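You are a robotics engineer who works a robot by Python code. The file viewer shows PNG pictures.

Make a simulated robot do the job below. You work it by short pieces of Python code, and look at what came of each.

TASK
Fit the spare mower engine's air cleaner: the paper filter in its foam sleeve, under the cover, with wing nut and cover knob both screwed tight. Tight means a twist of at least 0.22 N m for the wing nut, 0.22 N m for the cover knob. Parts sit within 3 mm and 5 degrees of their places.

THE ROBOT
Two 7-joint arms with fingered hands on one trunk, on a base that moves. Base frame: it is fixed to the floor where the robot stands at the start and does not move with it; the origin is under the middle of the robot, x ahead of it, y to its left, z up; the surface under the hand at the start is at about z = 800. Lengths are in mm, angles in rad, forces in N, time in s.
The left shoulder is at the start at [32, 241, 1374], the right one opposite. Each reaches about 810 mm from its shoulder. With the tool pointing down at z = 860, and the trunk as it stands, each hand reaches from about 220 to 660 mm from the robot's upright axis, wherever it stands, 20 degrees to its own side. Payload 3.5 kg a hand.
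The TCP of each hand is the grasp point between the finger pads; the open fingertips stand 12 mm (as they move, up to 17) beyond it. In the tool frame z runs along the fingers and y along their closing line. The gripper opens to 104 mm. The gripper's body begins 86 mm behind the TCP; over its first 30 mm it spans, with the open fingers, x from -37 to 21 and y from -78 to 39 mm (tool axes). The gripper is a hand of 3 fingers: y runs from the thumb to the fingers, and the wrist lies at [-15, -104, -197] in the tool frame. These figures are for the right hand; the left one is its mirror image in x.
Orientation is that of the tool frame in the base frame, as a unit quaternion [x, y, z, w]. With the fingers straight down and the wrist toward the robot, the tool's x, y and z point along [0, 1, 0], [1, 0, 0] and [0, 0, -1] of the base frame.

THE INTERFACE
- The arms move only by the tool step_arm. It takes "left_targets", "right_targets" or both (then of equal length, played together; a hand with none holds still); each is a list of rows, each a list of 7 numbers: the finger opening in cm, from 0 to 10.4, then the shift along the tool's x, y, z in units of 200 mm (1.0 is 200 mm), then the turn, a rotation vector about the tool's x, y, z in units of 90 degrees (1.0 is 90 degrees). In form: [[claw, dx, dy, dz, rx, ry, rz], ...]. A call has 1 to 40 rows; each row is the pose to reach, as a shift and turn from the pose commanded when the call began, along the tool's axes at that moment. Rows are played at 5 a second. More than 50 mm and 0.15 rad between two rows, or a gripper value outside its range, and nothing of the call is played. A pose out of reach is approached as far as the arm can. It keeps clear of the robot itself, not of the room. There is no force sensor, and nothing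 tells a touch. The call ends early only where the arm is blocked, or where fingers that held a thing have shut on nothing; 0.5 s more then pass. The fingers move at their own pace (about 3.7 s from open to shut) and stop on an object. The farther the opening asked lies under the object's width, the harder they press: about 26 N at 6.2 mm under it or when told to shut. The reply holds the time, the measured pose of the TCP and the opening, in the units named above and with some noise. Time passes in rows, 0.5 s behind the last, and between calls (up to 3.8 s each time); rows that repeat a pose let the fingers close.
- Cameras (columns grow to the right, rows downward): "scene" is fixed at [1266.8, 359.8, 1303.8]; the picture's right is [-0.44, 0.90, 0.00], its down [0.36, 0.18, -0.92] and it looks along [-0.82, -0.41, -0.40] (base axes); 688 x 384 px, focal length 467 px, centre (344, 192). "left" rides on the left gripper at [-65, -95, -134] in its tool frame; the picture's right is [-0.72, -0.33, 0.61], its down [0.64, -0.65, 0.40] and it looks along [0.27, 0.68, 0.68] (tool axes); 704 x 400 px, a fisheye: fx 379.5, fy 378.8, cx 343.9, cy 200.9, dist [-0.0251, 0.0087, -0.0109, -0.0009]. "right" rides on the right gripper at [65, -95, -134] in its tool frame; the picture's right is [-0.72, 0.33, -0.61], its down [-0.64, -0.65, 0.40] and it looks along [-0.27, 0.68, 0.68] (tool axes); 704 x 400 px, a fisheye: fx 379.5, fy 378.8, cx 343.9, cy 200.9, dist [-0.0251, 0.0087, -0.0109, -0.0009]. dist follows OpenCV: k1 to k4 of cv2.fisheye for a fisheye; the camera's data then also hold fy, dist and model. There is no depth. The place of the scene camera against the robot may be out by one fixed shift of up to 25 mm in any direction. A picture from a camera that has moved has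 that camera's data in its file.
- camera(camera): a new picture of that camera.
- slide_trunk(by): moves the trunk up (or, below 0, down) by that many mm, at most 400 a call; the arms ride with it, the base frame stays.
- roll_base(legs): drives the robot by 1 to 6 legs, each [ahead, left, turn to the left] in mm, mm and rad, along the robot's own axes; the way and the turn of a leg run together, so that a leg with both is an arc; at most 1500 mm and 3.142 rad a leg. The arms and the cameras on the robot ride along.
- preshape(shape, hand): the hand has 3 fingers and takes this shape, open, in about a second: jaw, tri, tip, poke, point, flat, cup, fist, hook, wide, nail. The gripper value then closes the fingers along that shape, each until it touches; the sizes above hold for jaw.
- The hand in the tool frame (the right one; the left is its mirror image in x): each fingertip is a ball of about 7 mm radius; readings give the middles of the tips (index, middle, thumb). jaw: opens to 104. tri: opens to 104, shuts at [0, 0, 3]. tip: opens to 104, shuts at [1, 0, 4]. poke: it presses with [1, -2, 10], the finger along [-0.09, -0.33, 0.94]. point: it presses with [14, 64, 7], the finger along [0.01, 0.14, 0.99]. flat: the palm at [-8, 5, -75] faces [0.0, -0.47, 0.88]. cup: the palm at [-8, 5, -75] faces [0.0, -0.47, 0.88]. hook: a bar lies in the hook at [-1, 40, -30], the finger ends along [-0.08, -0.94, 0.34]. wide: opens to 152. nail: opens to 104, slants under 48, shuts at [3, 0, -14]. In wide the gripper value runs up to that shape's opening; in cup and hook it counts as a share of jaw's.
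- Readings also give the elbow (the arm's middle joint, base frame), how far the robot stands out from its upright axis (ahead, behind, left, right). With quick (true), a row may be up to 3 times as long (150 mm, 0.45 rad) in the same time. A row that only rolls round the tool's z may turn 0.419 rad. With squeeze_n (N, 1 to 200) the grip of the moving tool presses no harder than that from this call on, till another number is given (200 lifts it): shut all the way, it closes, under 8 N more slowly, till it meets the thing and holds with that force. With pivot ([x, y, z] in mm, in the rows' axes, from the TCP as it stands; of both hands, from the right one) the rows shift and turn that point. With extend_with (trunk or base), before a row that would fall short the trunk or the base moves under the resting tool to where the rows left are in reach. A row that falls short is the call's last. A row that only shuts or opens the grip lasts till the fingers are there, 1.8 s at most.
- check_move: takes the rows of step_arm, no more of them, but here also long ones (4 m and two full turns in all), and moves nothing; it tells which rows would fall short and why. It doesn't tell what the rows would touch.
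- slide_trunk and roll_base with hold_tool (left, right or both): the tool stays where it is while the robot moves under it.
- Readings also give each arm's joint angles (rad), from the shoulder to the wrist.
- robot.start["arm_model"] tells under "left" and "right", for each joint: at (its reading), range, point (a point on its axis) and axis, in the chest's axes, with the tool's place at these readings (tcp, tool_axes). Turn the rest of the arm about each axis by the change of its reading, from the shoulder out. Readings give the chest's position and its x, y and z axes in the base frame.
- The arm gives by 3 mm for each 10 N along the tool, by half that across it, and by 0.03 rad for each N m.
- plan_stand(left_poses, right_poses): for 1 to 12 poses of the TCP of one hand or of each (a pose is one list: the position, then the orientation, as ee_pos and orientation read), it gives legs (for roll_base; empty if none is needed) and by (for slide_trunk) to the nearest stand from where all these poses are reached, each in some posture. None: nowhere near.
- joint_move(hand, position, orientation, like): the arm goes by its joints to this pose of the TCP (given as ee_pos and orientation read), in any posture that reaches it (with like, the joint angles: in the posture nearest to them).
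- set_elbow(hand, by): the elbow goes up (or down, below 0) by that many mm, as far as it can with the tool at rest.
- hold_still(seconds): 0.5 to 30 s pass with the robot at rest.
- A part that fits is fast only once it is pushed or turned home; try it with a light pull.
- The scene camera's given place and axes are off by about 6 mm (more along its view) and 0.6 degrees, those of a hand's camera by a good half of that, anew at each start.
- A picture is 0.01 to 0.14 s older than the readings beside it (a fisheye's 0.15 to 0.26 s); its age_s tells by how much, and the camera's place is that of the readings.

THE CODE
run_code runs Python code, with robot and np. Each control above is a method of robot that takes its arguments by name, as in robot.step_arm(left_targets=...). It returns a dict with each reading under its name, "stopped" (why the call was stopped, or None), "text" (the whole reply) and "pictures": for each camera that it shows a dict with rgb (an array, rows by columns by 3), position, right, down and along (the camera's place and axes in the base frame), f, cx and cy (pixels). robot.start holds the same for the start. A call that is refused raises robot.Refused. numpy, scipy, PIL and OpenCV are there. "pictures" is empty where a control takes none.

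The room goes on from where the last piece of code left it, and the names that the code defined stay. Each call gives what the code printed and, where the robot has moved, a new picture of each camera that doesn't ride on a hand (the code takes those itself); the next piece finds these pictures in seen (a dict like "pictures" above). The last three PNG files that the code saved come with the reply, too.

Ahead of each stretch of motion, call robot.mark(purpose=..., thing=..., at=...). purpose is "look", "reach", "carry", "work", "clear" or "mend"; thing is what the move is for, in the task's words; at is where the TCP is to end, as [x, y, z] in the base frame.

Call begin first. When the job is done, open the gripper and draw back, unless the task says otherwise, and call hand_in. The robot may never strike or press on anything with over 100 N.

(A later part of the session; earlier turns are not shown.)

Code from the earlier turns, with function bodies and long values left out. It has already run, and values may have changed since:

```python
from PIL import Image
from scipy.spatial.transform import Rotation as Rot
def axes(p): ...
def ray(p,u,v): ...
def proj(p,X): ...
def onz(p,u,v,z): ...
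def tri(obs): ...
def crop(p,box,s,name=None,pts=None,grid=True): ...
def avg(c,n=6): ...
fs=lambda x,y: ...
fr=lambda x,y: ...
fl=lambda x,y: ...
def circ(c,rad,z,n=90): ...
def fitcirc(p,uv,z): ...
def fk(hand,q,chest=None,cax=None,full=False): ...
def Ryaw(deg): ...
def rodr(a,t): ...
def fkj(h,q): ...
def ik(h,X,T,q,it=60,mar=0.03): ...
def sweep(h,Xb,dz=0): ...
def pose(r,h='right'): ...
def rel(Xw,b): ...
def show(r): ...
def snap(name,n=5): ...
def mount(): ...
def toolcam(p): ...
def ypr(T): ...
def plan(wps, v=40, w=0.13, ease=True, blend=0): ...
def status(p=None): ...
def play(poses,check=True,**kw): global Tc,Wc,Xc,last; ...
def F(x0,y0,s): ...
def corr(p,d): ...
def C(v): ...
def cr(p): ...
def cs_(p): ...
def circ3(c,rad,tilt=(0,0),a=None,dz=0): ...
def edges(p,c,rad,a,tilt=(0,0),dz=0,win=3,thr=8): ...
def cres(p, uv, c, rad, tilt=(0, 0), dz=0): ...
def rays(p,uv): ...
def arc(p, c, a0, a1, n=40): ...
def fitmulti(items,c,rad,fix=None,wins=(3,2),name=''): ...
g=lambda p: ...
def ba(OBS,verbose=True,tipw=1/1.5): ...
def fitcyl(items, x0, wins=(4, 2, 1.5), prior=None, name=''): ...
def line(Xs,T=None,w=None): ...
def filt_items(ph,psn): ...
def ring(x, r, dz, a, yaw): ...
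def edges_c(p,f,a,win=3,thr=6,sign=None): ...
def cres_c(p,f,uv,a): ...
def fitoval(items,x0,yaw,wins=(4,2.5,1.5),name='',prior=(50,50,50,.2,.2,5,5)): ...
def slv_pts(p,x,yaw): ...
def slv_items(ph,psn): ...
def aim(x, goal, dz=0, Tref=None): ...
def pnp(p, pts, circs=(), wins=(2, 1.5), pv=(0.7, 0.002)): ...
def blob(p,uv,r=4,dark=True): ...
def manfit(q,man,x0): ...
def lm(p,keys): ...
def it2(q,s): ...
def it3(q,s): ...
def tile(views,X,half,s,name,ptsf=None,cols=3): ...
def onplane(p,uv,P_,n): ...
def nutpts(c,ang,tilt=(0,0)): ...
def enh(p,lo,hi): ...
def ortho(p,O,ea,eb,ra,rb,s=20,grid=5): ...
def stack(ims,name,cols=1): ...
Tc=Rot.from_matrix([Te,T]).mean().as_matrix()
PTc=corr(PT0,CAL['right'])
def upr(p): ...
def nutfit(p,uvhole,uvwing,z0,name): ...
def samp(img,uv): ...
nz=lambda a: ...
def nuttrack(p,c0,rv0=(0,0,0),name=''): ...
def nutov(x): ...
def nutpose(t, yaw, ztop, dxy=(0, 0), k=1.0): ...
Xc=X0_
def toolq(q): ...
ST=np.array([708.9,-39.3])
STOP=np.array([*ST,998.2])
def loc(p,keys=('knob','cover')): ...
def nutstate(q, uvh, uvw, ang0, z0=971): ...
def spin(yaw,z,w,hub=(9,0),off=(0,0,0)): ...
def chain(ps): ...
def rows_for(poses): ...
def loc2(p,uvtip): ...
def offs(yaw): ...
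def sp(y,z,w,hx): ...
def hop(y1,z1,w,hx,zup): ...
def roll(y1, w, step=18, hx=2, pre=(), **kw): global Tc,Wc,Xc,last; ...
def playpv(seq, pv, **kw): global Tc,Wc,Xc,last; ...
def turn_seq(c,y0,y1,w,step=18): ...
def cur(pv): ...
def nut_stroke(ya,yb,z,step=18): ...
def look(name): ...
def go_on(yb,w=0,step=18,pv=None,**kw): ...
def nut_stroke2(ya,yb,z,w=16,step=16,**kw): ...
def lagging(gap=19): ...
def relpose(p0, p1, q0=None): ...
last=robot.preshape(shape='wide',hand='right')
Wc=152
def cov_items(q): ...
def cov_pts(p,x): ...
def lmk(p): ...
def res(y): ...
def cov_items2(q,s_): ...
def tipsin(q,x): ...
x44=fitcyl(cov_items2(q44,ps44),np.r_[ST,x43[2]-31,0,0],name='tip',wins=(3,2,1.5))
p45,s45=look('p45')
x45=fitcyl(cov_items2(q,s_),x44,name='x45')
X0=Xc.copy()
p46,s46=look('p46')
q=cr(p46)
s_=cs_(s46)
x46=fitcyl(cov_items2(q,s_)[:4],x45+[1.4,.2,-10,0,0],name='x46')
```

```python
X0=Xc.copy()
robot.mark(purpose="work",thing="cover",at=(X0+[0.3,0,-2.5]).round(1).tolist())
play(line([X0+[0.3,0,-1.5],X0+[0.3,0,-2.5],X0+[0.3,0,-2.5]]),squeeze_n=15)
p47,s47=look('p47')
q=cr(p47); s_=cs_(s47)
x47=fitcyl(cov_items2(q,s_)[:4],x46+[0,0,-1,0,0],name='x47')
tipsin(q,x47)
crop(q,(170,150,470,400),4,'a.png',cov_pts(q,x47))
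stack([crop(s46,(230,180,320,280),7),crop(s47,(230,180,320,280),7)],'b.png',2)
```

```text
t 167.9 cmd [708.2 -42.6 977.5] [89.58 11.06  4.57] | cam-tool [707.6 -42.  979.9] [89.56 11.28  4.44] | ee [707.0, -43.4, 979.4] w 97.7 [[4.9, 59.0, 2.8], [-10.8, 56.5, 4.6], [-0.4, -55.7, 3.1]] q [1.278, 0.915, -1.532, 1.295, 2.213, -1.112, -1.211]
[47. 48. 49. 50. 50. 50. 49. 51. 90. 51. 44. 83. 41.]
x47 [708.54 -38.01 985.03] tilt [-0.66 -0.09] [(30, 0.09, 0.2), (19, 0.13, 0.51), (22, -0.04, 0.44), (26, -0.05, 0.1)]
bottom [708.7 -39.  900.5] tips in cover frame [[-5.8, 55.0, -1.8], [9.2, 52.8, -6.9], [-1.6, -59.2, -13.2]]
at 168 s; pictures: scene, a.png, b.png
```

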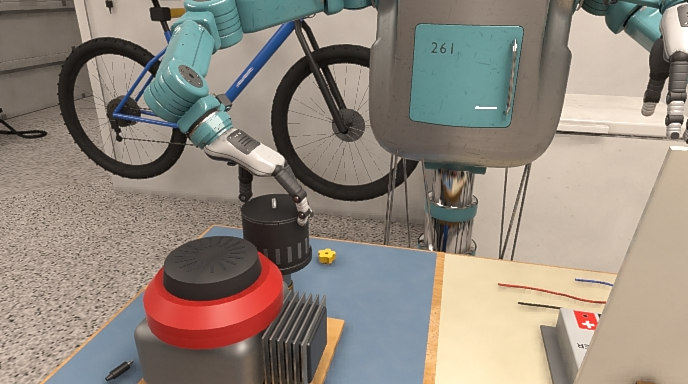

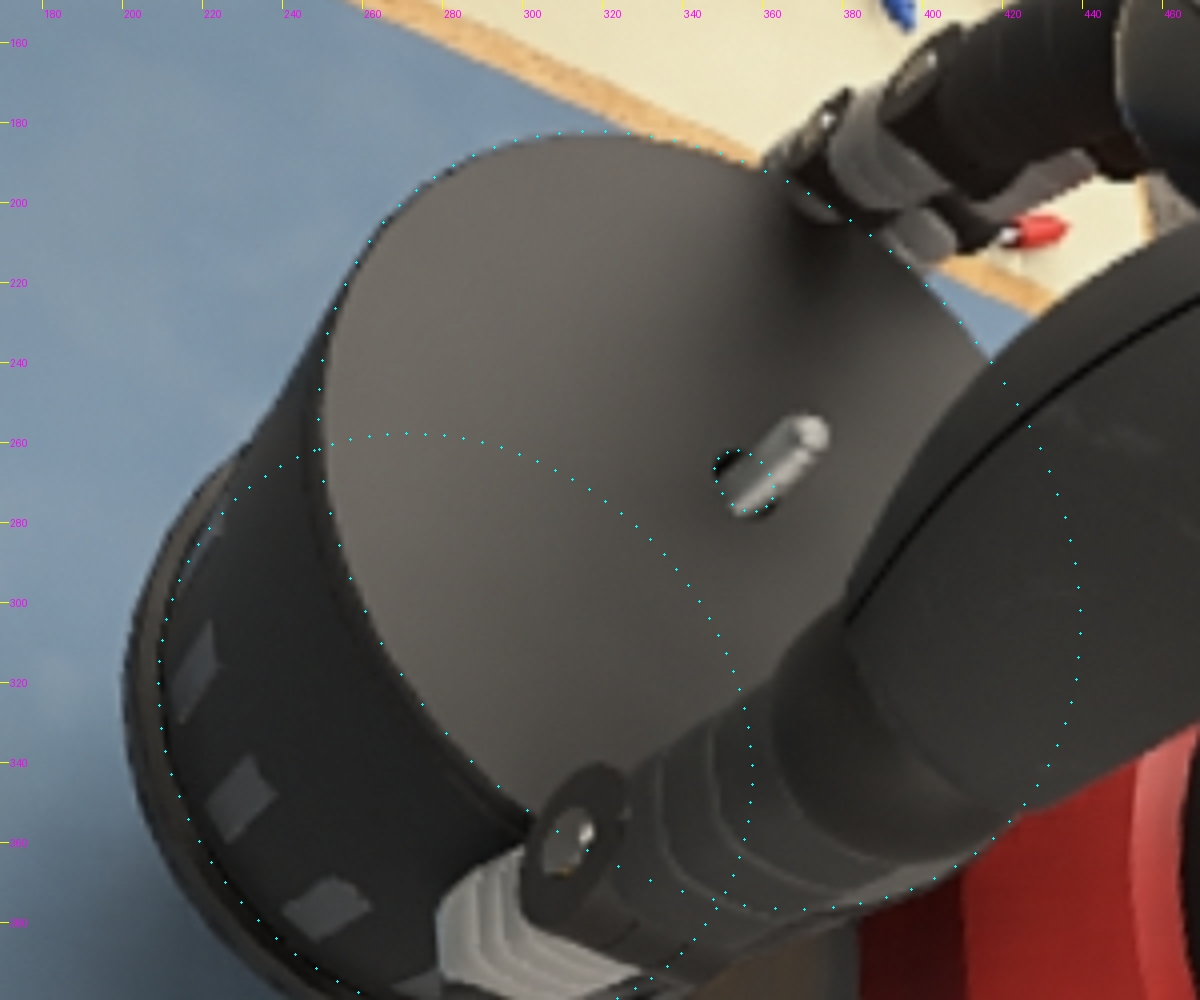

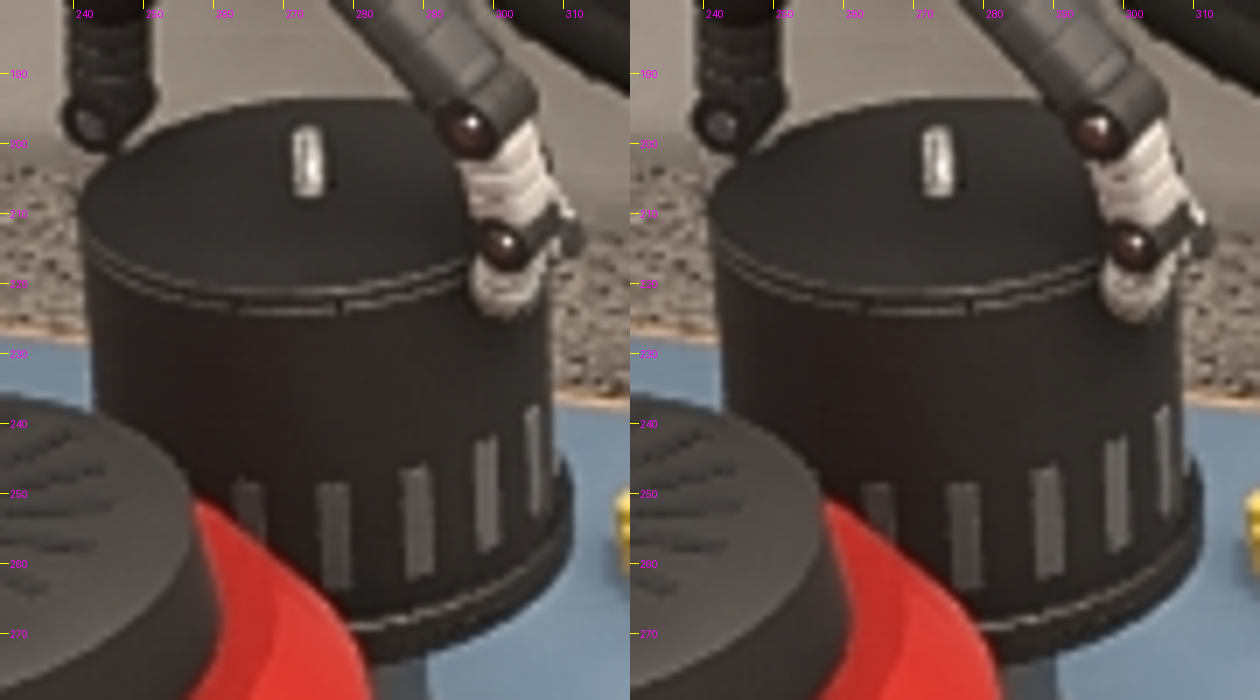

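```python
X0=Xc.copy()
robot.mark(purpose="clear",thing="cover",at=[700,-42,1014])
play(line([X0],w=122),squeeze_n=200)
print(last['right_width'],last['right_fingertips'])
assert last['right_width']>114
K=np.array([551.2,-35.2])
P=plan([([706,-42,1016],Ryaw(88)@Rot.from_rotvec(.5*Rot.from_matrix(Ryaw(88).T@Tc).as_rotvec()).as_matrix(),122),([620,-39,1005],Ryaw(78),100),([553,-36,930],Ryaw(62),52),([550.3,-35,852],Ryaw(58),52)],v=36,blend=1)
for X,T,w in P: print(X.round(0),ypr(T),w)
play(P[:3])
robot.mark(purpose="reach",thing="cover knob",at=[550.3,-35,815])
play(P[3:]+P[-1:])
p48,s48=look('p48')
q=cr(p48)
crop(q,(0,0,704,400),2,'a.png',proj(q,circ3([551.2,-35.2,819.4],18)))
stack([crop(s47,(230,180,340,280),6),crop(s48,(230,180,340,280),6)],'b.png',2)
```

```text
123.5 [[6.8, 67.4, -3.1], [-11.1, 67.8, -0.9], [1.9, -69.2, -3.4]]
[707. -42. 995.] [89.31  8.61  3.57] 122
[ 689.  -41. 1009.] [87.32  4.69  2.04] 100
[ 660.  -40. 1010.] [83.04  2.49  1.19] 100
[ 628.  -39. 1001.] [78.73  0.35  0.19] 100
[601. -38. 983.] [73.49  0.   -0.  ] 52
[578. -37. 958.] [68.06  0.   -0.  ] 52
[561. -36. 931.] [62.63  0.   -0.  ] 52
[552. -36. 900.] [60.45  0.   -0.  ] 52
[551. -35. 866.] [58.7  0.  -0. ] 52
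[550. -35. 852.] [58.  0. -0.] 52
t 172.8 cmd [550.3 -35.  852. ] [58.  0. -0.] | cam-tool [551.7 -33.3 853. ] [58.12  0.21  0.13] | ee [550.0, -34.3, 851.2] w 50.9 [[5.9, 33.0, 4.0], [-11.4, 32.7, 4.1], [-0.3, -34.3, 3.2]] q [0.803, 1.171, -1.662, 2.077, 0.351, -0.461, 0.665]
[63. 64. 64. 64. 64. 64. 63. 64. 93. 52. 45. 84. 41.]
at 173 s; pictures: scene, a.png, b.png
```

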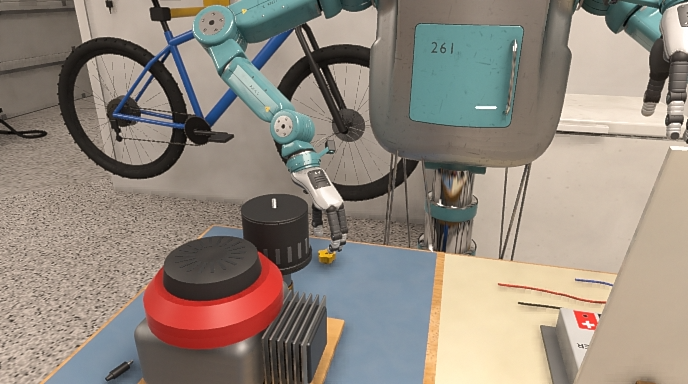

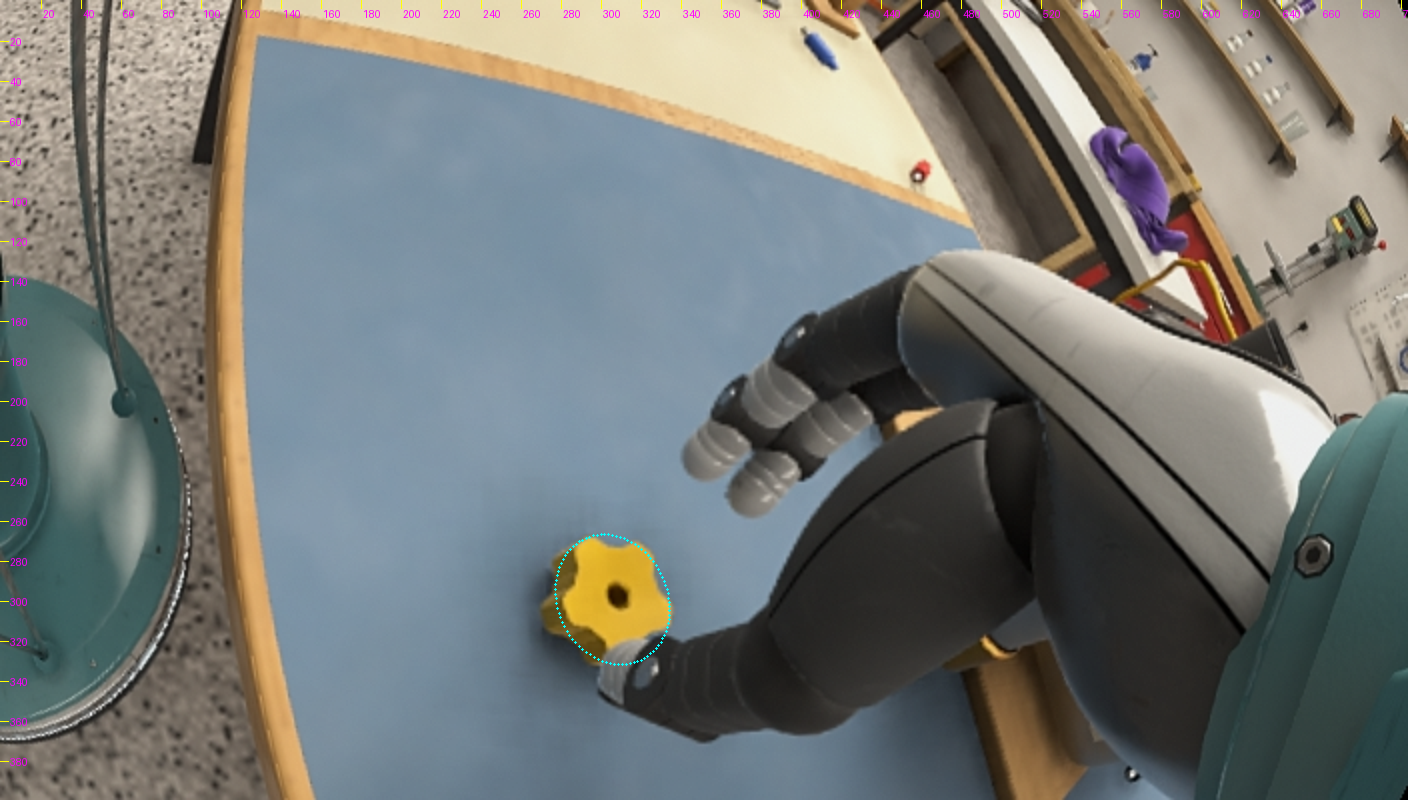

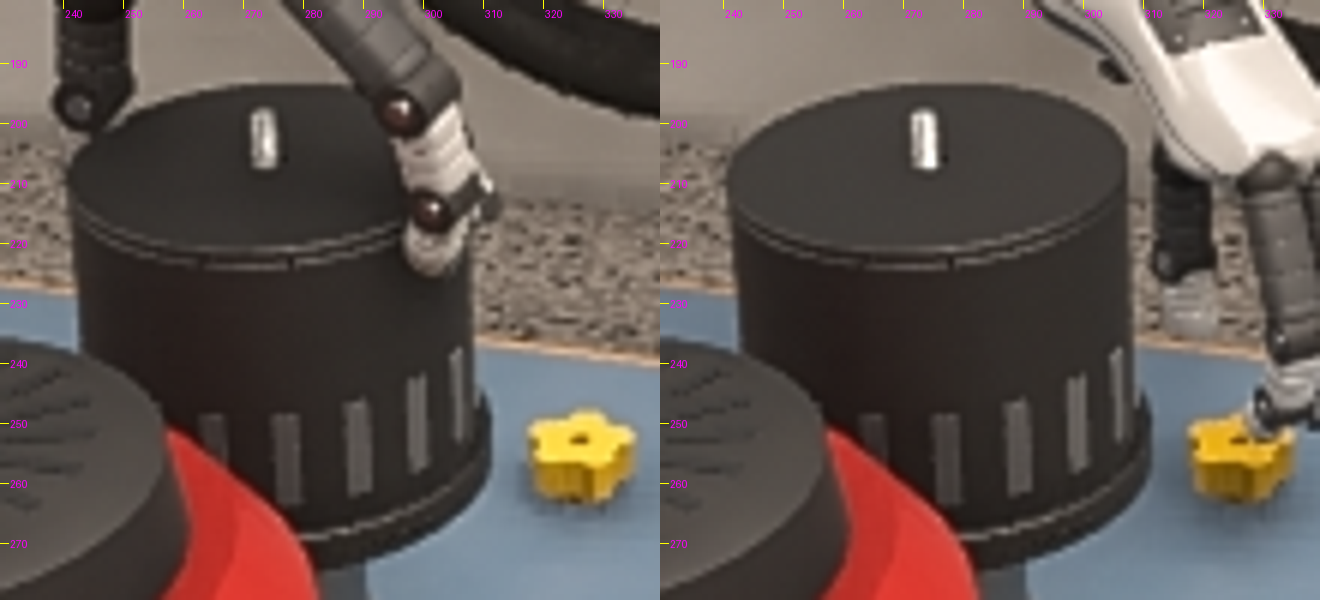

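```python
p48=snap('p48b',8); status(p48); q=cr(p48)
crop(q,(255,250,345,345),10,'a.png',np.vstack([proj(q,circ3([551.2,-35.2,819.4],18)),proj(q,np.array([[551.2,-35.2,819.4]]))]))
crop(cs_(s47),(310,240,345,272),24,'b.png',np.vstack([proj(cs_(s47),circ3([551.2,-35.2,819.4],18)),proj(cs_(s47),circ3([551.2,-35.2,805.4],18))]))
print(PTc)
```

```text
t 172.8 cmd [550.3 -35.  852. ] [58.  0. -0.] | cam-tool [551.7 -33.3 853. ] [58.12  0.21  0.13] | ee [550.0, -34.3, 851.2] w 50.9 [[5.9, 33.0, 4.0], [-11.4, 32.7, 4.1], [-0.3, -34.3, 3.2]] q [0.803, 1.171, -1.662, 2.077, 0.351, -0.461, 0.665]
{'position': array([  70.41956346,  -96.17179795, -133.19143246]), 'right': array([-0.71836396,  0.33183107, -0.61142568]), 'down': array([-0.64443991, -0.64845047,  0.40522733]), 'along': array([-0.26201225,  0.68512782,  0.67966864]), 'f': 379.5, 'fy': 378.8, 'cx': 343.9, 'cy': 200.9, 'dist': array([-0.0251,  0.0087, -0.0109, -0.0009]), 'model': 'fisheye'}
at 173 s; pictures: a.png, b.png
```

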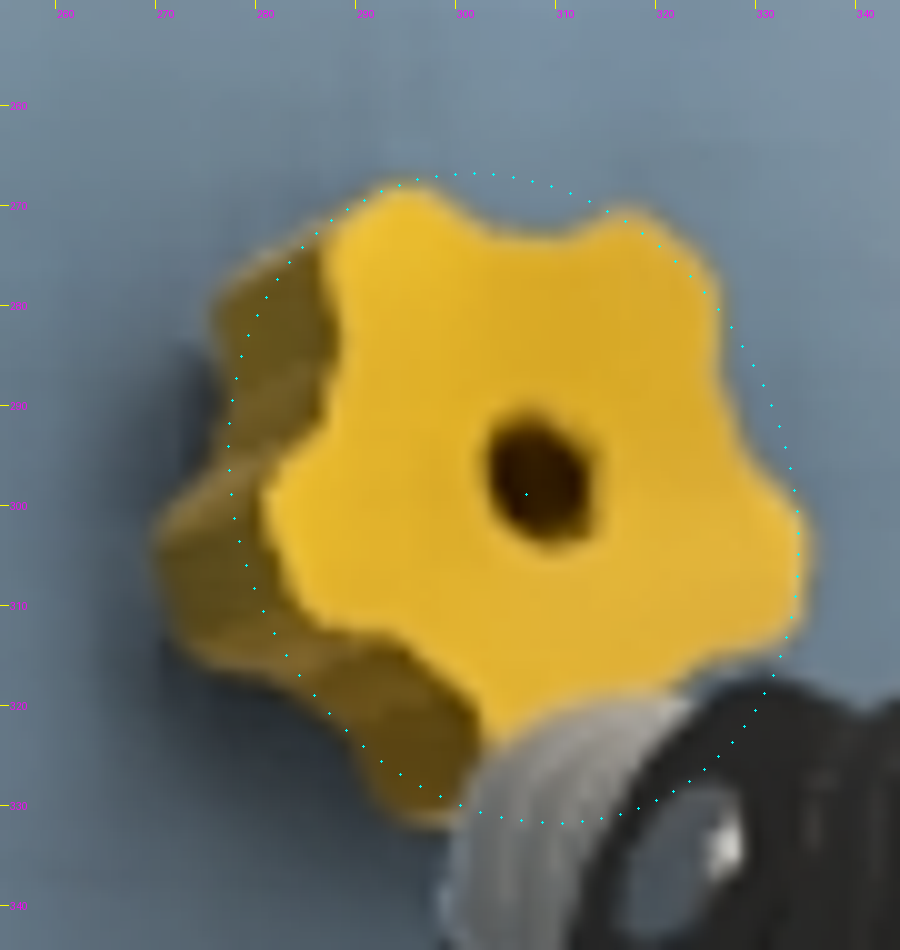

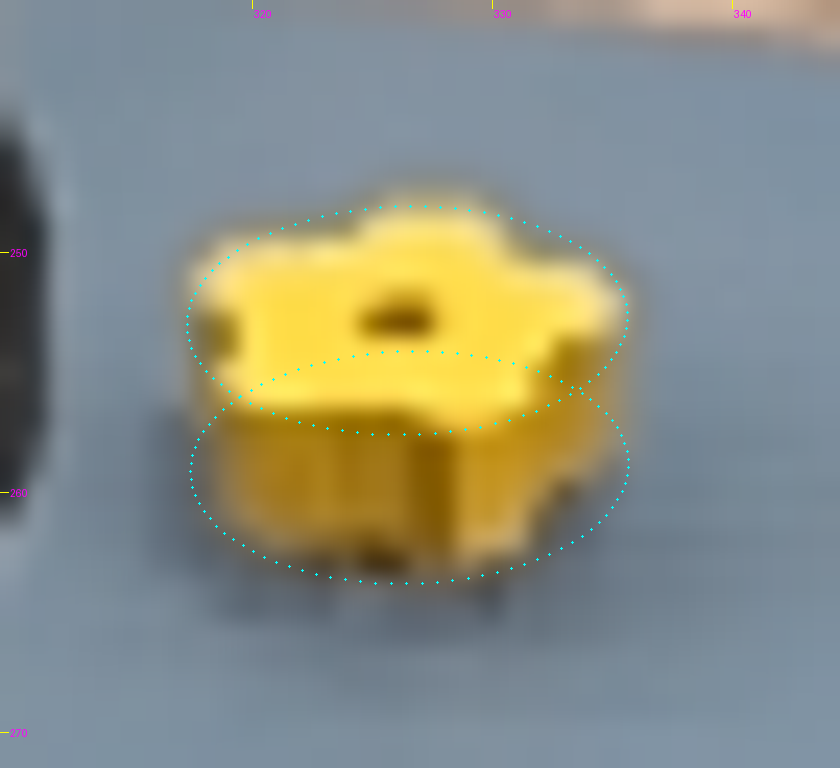

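```python
uv=blob(p48,(308.5,297.5),9); us=blob(s47,(326,253),2)
Kp,e=tri([(q,*uv),(cs_(s47),*us)]); print(uv,us,Kp,e)
Kz=onz(q,*uv,819.4); print(Kz)
X,T=toolq(q); print('tool',X,ypr(T),'knob in tool',T.T@(Kz-X))
im1=ortho(q,Kz,np.array([1,0,0]),np.array([0,1,0]),(-25,25),(-25,25),14)
im2=ortho(q,Kz-[0,0,12],np.array([1,0,0]),np.array([0,1,0]),(-25,25),(-25,25),14)
stack([im1,im2],'a.png',2)
from scipy.ndimage import map_coordinates
def radial(q,C,T_=np.eye(3),angs=np.arange(0,360,3)):
    rr=np.arange(8,23,.05); out=[]
    R_=q['rgb'][...,0].astype(float)
    for a in angs:
        d=T_@np.array([np.cos(np.radians(a)),np.sin(np.radians(a)),0]); uv=proj(q,C+rr[:,None]*d)
        v=map_coordinates(R_,[uv[:,1],uv[:,0]],order=3); g=-np.gradient(v); i=np.argmax(g); out.append(rr[i])
    return np.array(out)
r_=radial(q,Kz); print(dict(zip(range(0,360,3),r_.round(1).tolist())))
```

```text
[308.47505335 297.67594757] [326.         252.99433428] [552.31958153 -34.98652768 819.52566905] [0.6, 0.6]
[552.11767535 -34.45527899 819.4       ]
tool [551.71235469 -33.28027087 852.9889461 ] [58.12  0.21  0.13] knob in tool [-1.1088587  -0.78539375 33.58445798]
{0: 16.6, 3: 15.6, 6: 14.4, 9: 14.4, 12: 14.0, 15: 14.0, 18: 14.2, 21: 14.4, 24: 13.9, 27: 14.2, 30: 14.5, 33: 15.2, 36: 15.8, 39: 16.6, 42: 17.5, 45: 18.1, 48: 18.0, 51: 18.1, 54: 18.1, 57: 18.1, 60: 18.1, 63: 18.0, 66: 17.7, 69: 16.7, 72: 16.0, 75: 15.7, 78: 14.4, 81: 14.1, 84: 14.0, 87: 13.9, 90: 13.8, 93: 13.7, 96: 13.7, 99: 14.7, 102: 14.8, 105: 15.9, 108: 15.9, 111: 17.1, 114: 17.4, 117: 17.6, 120: 17.8, 123: 17.8, 126: 18.0, 129: 17.7, 132: 18.0, 135: 17.0, 138: 17.0, 141: 16.6, 144: 14.5, 147: 14.1, 150: 13.7, 153: 13.4, 156: 13.3, 159: 13.3, 162: 13.6, 165: 13.4, 168: 13.3, 171: 13.3, 174: 14.2, 177: 15.1, 180: 15.9, 183: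 16.1, 186: 17.2, 189: 17.3, 192: 17.5, 195: 17.0, 198: 17.0, 201: 17.3, 204: 16.9, 207: 17.0, 210: 16.6, 213: 16.2, 216: 15.2, 219: 14.0, 222: 13.3, 225: 13.2, 228: 13.2, 231: 13.1, 234: 13.0, 237: 13.2, 240: 13.1, 243: 13.2, 246: 13.7, 249: 20.6, 252: 15.0, 255: 14.9, 258: 14.6, 261: 14.4, 264: 13.4, 267: 13.1, 270: 12.7, 273: 12.6, 276: 19.3, 279: 18.0, 282: 17.8, 285: 16.6, 288: 16.3, 291: 16.1, 294: 15.6, 297: 15.4, 300: 15.5, 303: 15.0, 306: 13.3, 309: 13.5, 312: 13.6, 315: 13.9, 318: 15.8, 321: 14.7, 324: 15.4, 327: 16.1, 330: 17.0, 333: 17.6, 336: 17.8, 339: 18.0, 342: 17.7, 345: 17.7, 348: 17.6, 351: 17.5, 354: 17.4, 357: 17.5}
at 173 s; pictures: a.png
```

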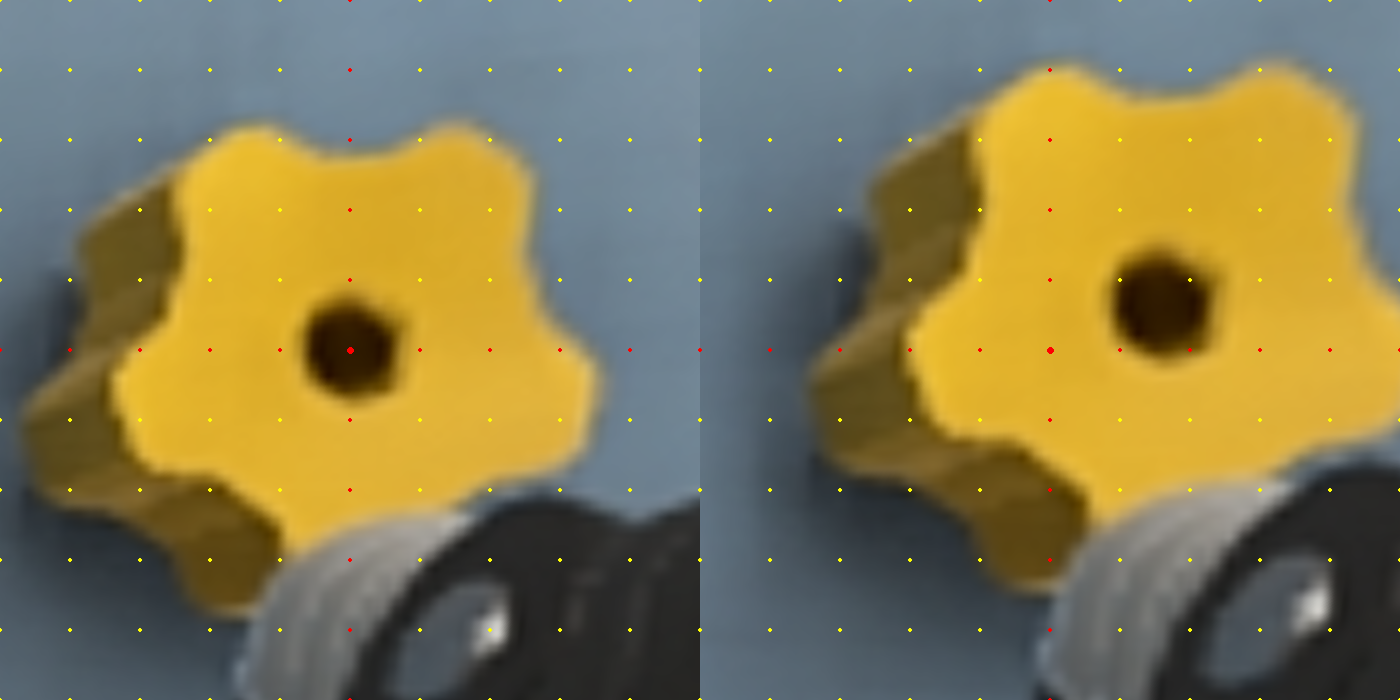

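```python
robot.mark(purpose="reach",thing="cover knob",at=[550.5,-34.2,815.6])
play(line([[550.4,-34.6,838],[550.5,-34.2,823],[550.5,-34.2,815.6]],w=46))
play(line([Xc],w=0),squeeze_n=10)
play(line([Xc],w=0),squeeze_n=10)
p49,s49=look('p49'); q=cr(p49)
crop(q,(270,190,420,320),7,'a.png')
crop(cs_(s49),(295,220,365,280),12,'b.png')
```

```text
t 175.9 cmd [550.5 -34.2 815.6] [58.  0. -0.] | cam-tool [550.2 -33.7 815.2] [5.814e+01 1.600e-01 3.000e-02] | ee [550.1, -34.2, 815.2] w 27.2 [[6.6, 22.3, 4.0], [-10.7, 19.7, 4.0], [0.1, -20.8, 3.5]] q [0.745, 1.096, -1.67, 1.951, 0.237, -0.4, 0.744]
[63. 63. 64. 64. 63. 64. 63. 63. 93. 52. 45. 84. 41.]
at 176 s; pictures: scene, a.png, b.png
```

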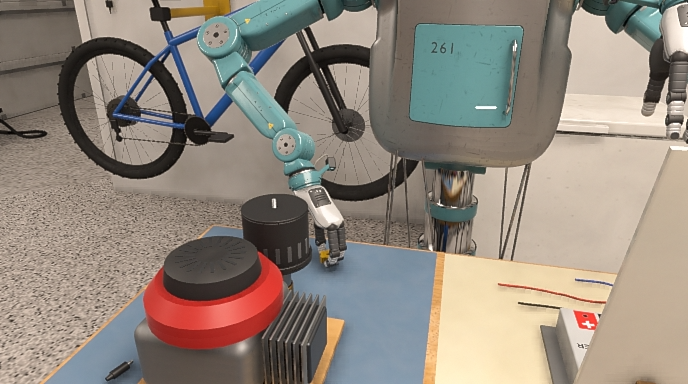

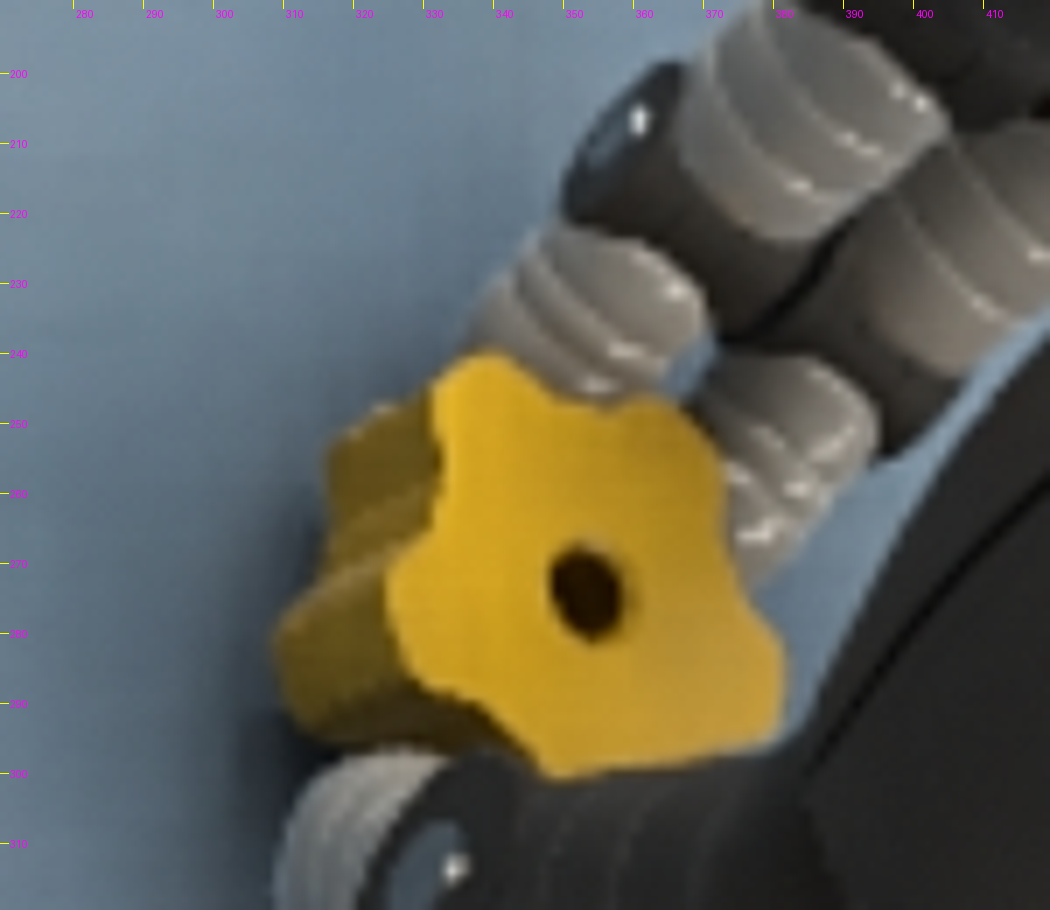

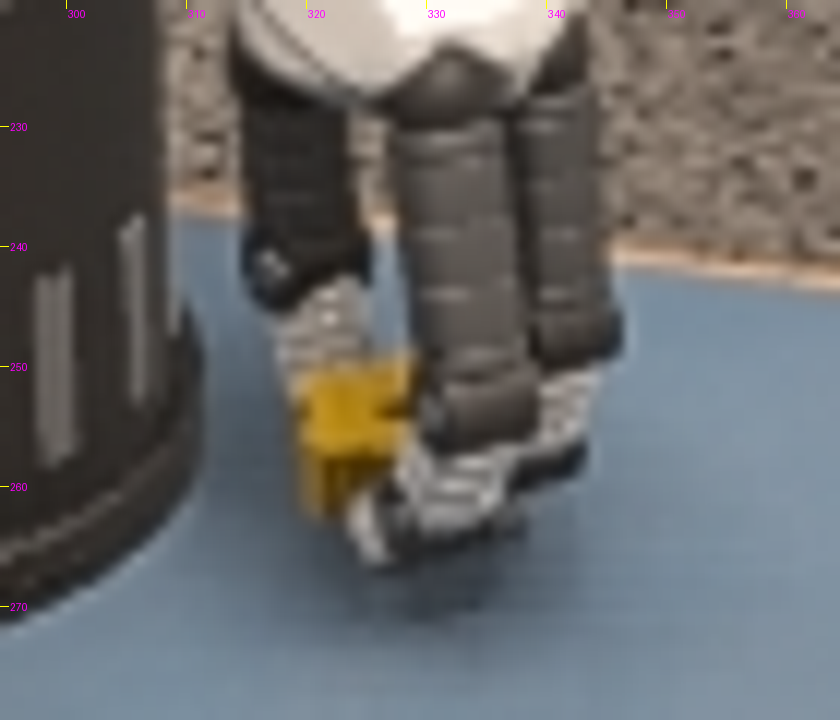

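```python
print(ST,STOP)
def carry(y): return plan([([550.5,-34.2,850],Ryaw(60),0),([565,-35,960],Ryaw(90),0),([630,-37,1034],Ryaw(125),0),([700,-39.5,1034],Ryaw(y-4),0),([708.5,-40.5,1022],Ryaw(y),0)],v=36,blend=1.5)
for y in [158,164,170,176]:
    P=carry(y); print(y,len(P),robot.check_move(right_targets=rows_for(P))['text'][:400])
for y,yb in [(160,-56),(164,-52),(160,-70)]:
    P=carry(y)+[(np.array([708.5,-40,1003]),Ryaw(a),0) for a in np.linspace(y,yb,12)]
    print(y,yb,len(P),robot.check_move(right_targets=rows_for(P))['text'][:600])
```

```text
[708.9 -39.3] [708.9 -39.3 998.2]
158 16 every row is in reach
right fingertips at the last pose, as now bent (base frame): [[685.0, -38.0, 1018.0], [693.0, -23.0, 1018.0], [727.0, -48.0, 1019.0]]
164 17 every row is in reach
right fingertips at the last pose, as now bent (base frame): [[685.0, -40.0, 1018.0], [692.0, -25.0, 1018.0], [728.0, -46.0, 1019.0]]
170 17 every row is in reach
right fingertips at the last pose, as now bent (base frame): [[685.0, -43.0, 1018.0], [690.0, -26.0, 1018.0], [729.0, -44.0, 1019.0]]
176 18 every row is in reach
right fingertips at the last pose, as now bent (base frame): [[686.0, -45.0, 1018.0], [689.0, -28.0, 1018.0], [729.0, -42.0, 1019.0]]
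160 -56 28 every row is in reach
right fingertips at the last pose, as now bent (base frame): [[725.0, -55.0, 999.0], [710.0, -63.0, 999.0], [696.0, -23.0, 1000.0]]
164 -52 29 every row is in reach
right fingertips at the last pose, as now bent (base frame): [[726.0, -54.0, 999.0], [712.0, -63.0, 999.0], [695.0, -24.0, 1000.0]]
160 -70 28 every row is in reach
right fingertips at the last pose, as now bent (base frame): [[721.0, -59.0, 999.0], [704.0, -63.0, 999.0], [701.0, -20.0, 1000.0]]
at 176 s; pictures: scene
```

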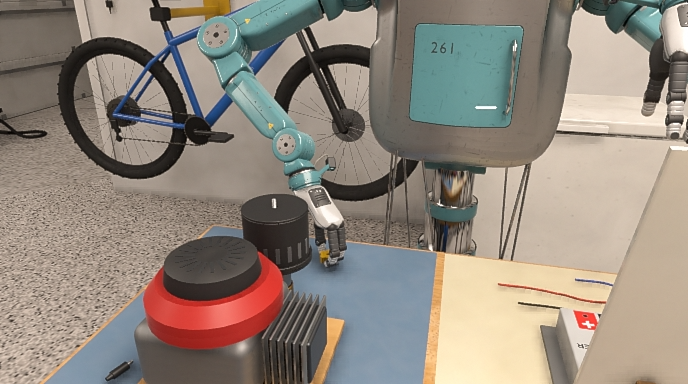

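```python
uv=blob(p49,(353,274),10); Kz=onz(q,*uv,819.4); X,T=toolq(q); KT=T.T@(Kz-X); print(uv,Kz,KT)
goal=np.r_[ST,0]-Ryaw(164)@np.r_[KT[:2],0]+[0.4,-0.7,1020]; print(goal)
robot.mark(purpose="carry",thing="cover knob",at=[round(goal[0],1),round(goal[1],1),1007])
P=plan([([550.5,-34.2,850],Ryaw(60),0),([565,-35,960],Ryaw(90),0),([630,-37,1036],Ryaw(125),0),([700,-39.5,1036],Ryaw(158),0),(goal,Ryaw(164),0)],v=36,blend=1.5)
play(P+P[-1:],squeeze_n=10)
p50,s50=look('p50'); q=cr(p50)
print(blob(p50,(353,274),10))
crop(q,(170,180,450,400),4,'a.png',np.vstack([cov_pts(q,np.array([708.4,-39,984.5,0,0]))[:90],proj(q,np.array([STOP,STOP-[0,0,13.7]]))]))
crop(cs_(s50),(235,160,315,230),12,'b.png')
```

```text
[353.5161085  274.37891443] [551.46920157 -32.08245168 819.4       ] [-0.21142896  2.01915439 -4.20547333]
[ 711.18265805  -40.75979294 1020.        ]
t 179.9 cmd [ 711.2  -40.8 1020. ] [164.   0.  -0.] | cam-tool [ 710.9  -40.7 1021.8] [ 1.6391e+02 -3.0000e-02 -7.0000e-02] | ee [711.2, -40.2, 1021.9] w 27.3 [[6.6, 22.3, 4.0], [-10.7, 19.7, 4.0], [0.1, -20.8, 3.5]] q [1.587, 0.559, -1.873, 1.004, 2.215, -1.696, -2.278]
[57. 57. 57. 58. 59. 60. 59. 59. 90. 51. 45. 83. 41.]
[353.22364901 274.57513273]
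at 180 s; pictures: scene, a.png, b.png
```

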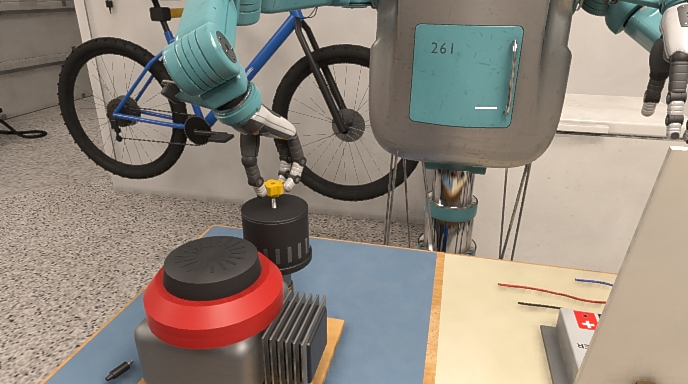

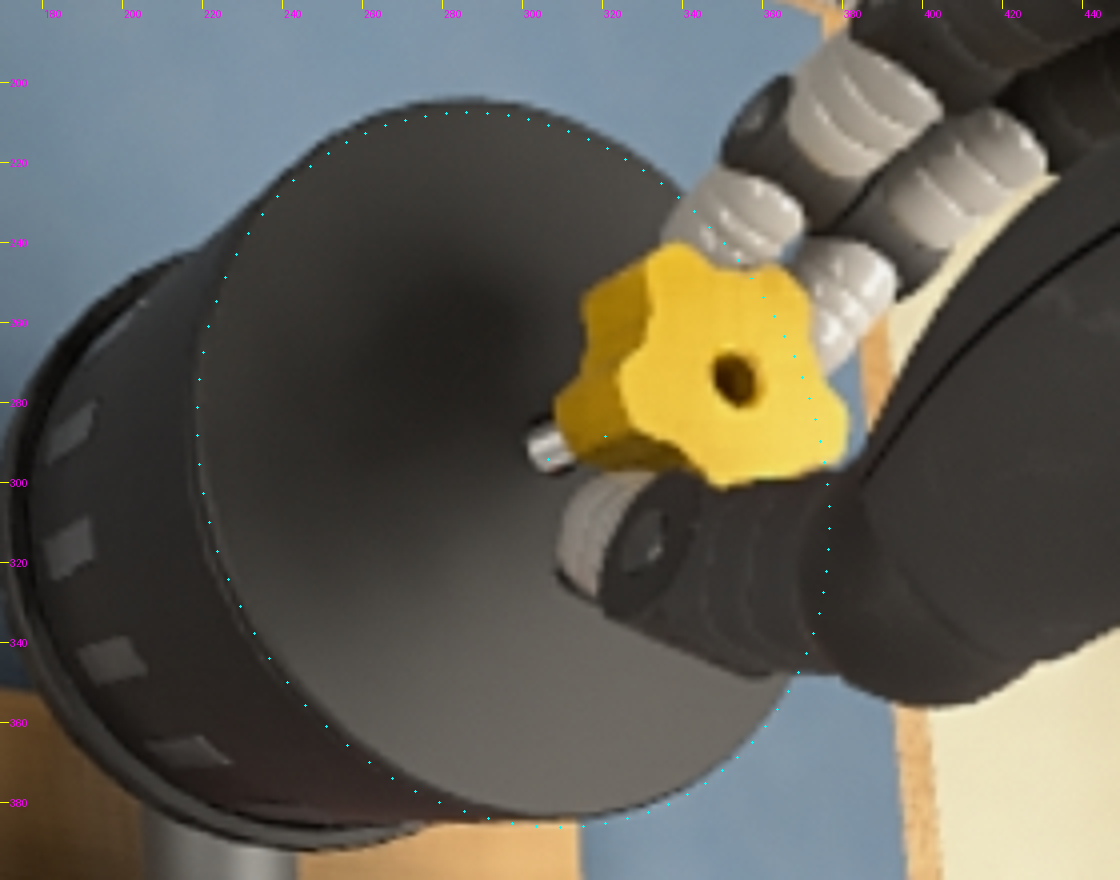

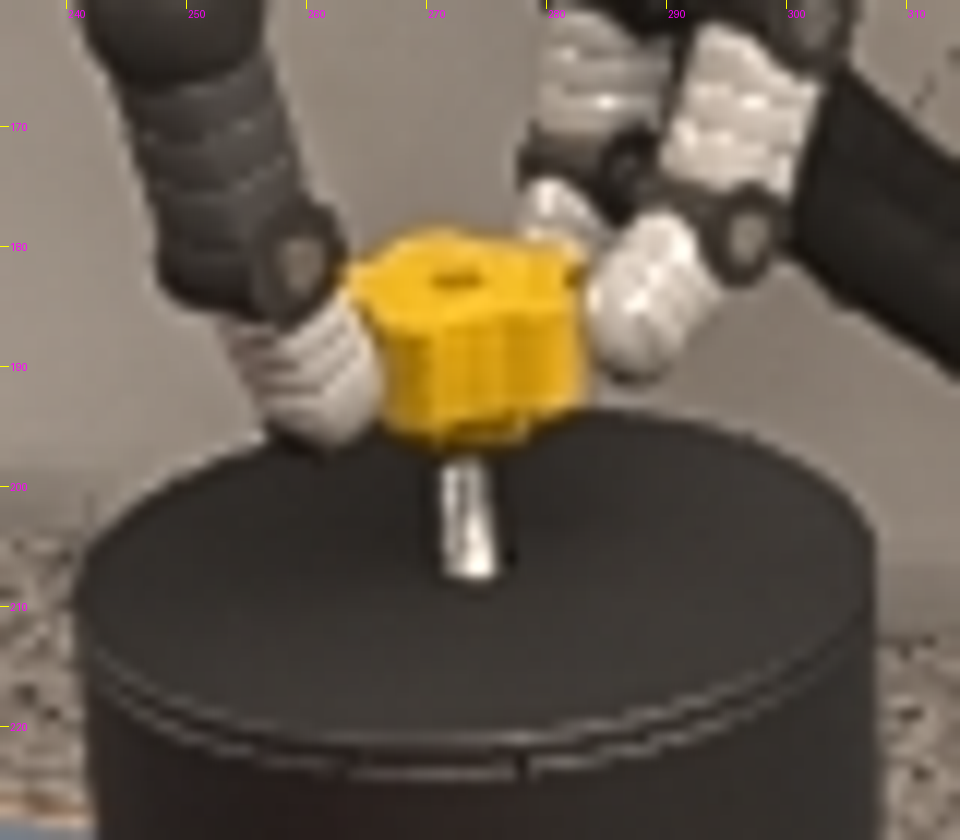

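```python
p51=snap('p51',8); s51=avg('scene',8); status(p51); q=cr(p51); s_=cs_(s51)
uk=blob(p51,(353,274),10); print(uk)
crop(q,(285,230,395,320),11,'a.png',np.vstack([proj(q,circ3(STOP-[0,0,13.7],3))[::6],proj(q,np.array([STOP+[0,0,z] for z in range(-14,30,2)]))]))
crop(s_,(255,172,295,212),24,'b.png',proj(s_,np.array([STOP+[0,0,z] for z in range(-14,30,2)])))
crop(q,(150,180,450,400),4,'c.png',np.vstack([cov_pts(q,np.array([708.4,-39,984.5,0,0]))[:90]]))
```

```text
t 179.9 cmd [ 711.2  -40.8 1020. ] [164.   0.  -0.] | cam-tool [ 710.9  -40.7 1021.8] [ 1.6391e+02 -3.0000e-02 -7.0000e-02] | ee [711.2, -40.2, 1021.9] w 27.3 [[6.6, 22.3, 4.0], [-10.7, 19.7, 4.0], [0.1, -20.8, 3.5]] q [1.587, 0.559, -1.873, 1.004, 2.215, -1.696, -2.278]
[353.22550172 274.5713359 ]
at 180 s; pictures: a.png, b.png, c.png
```

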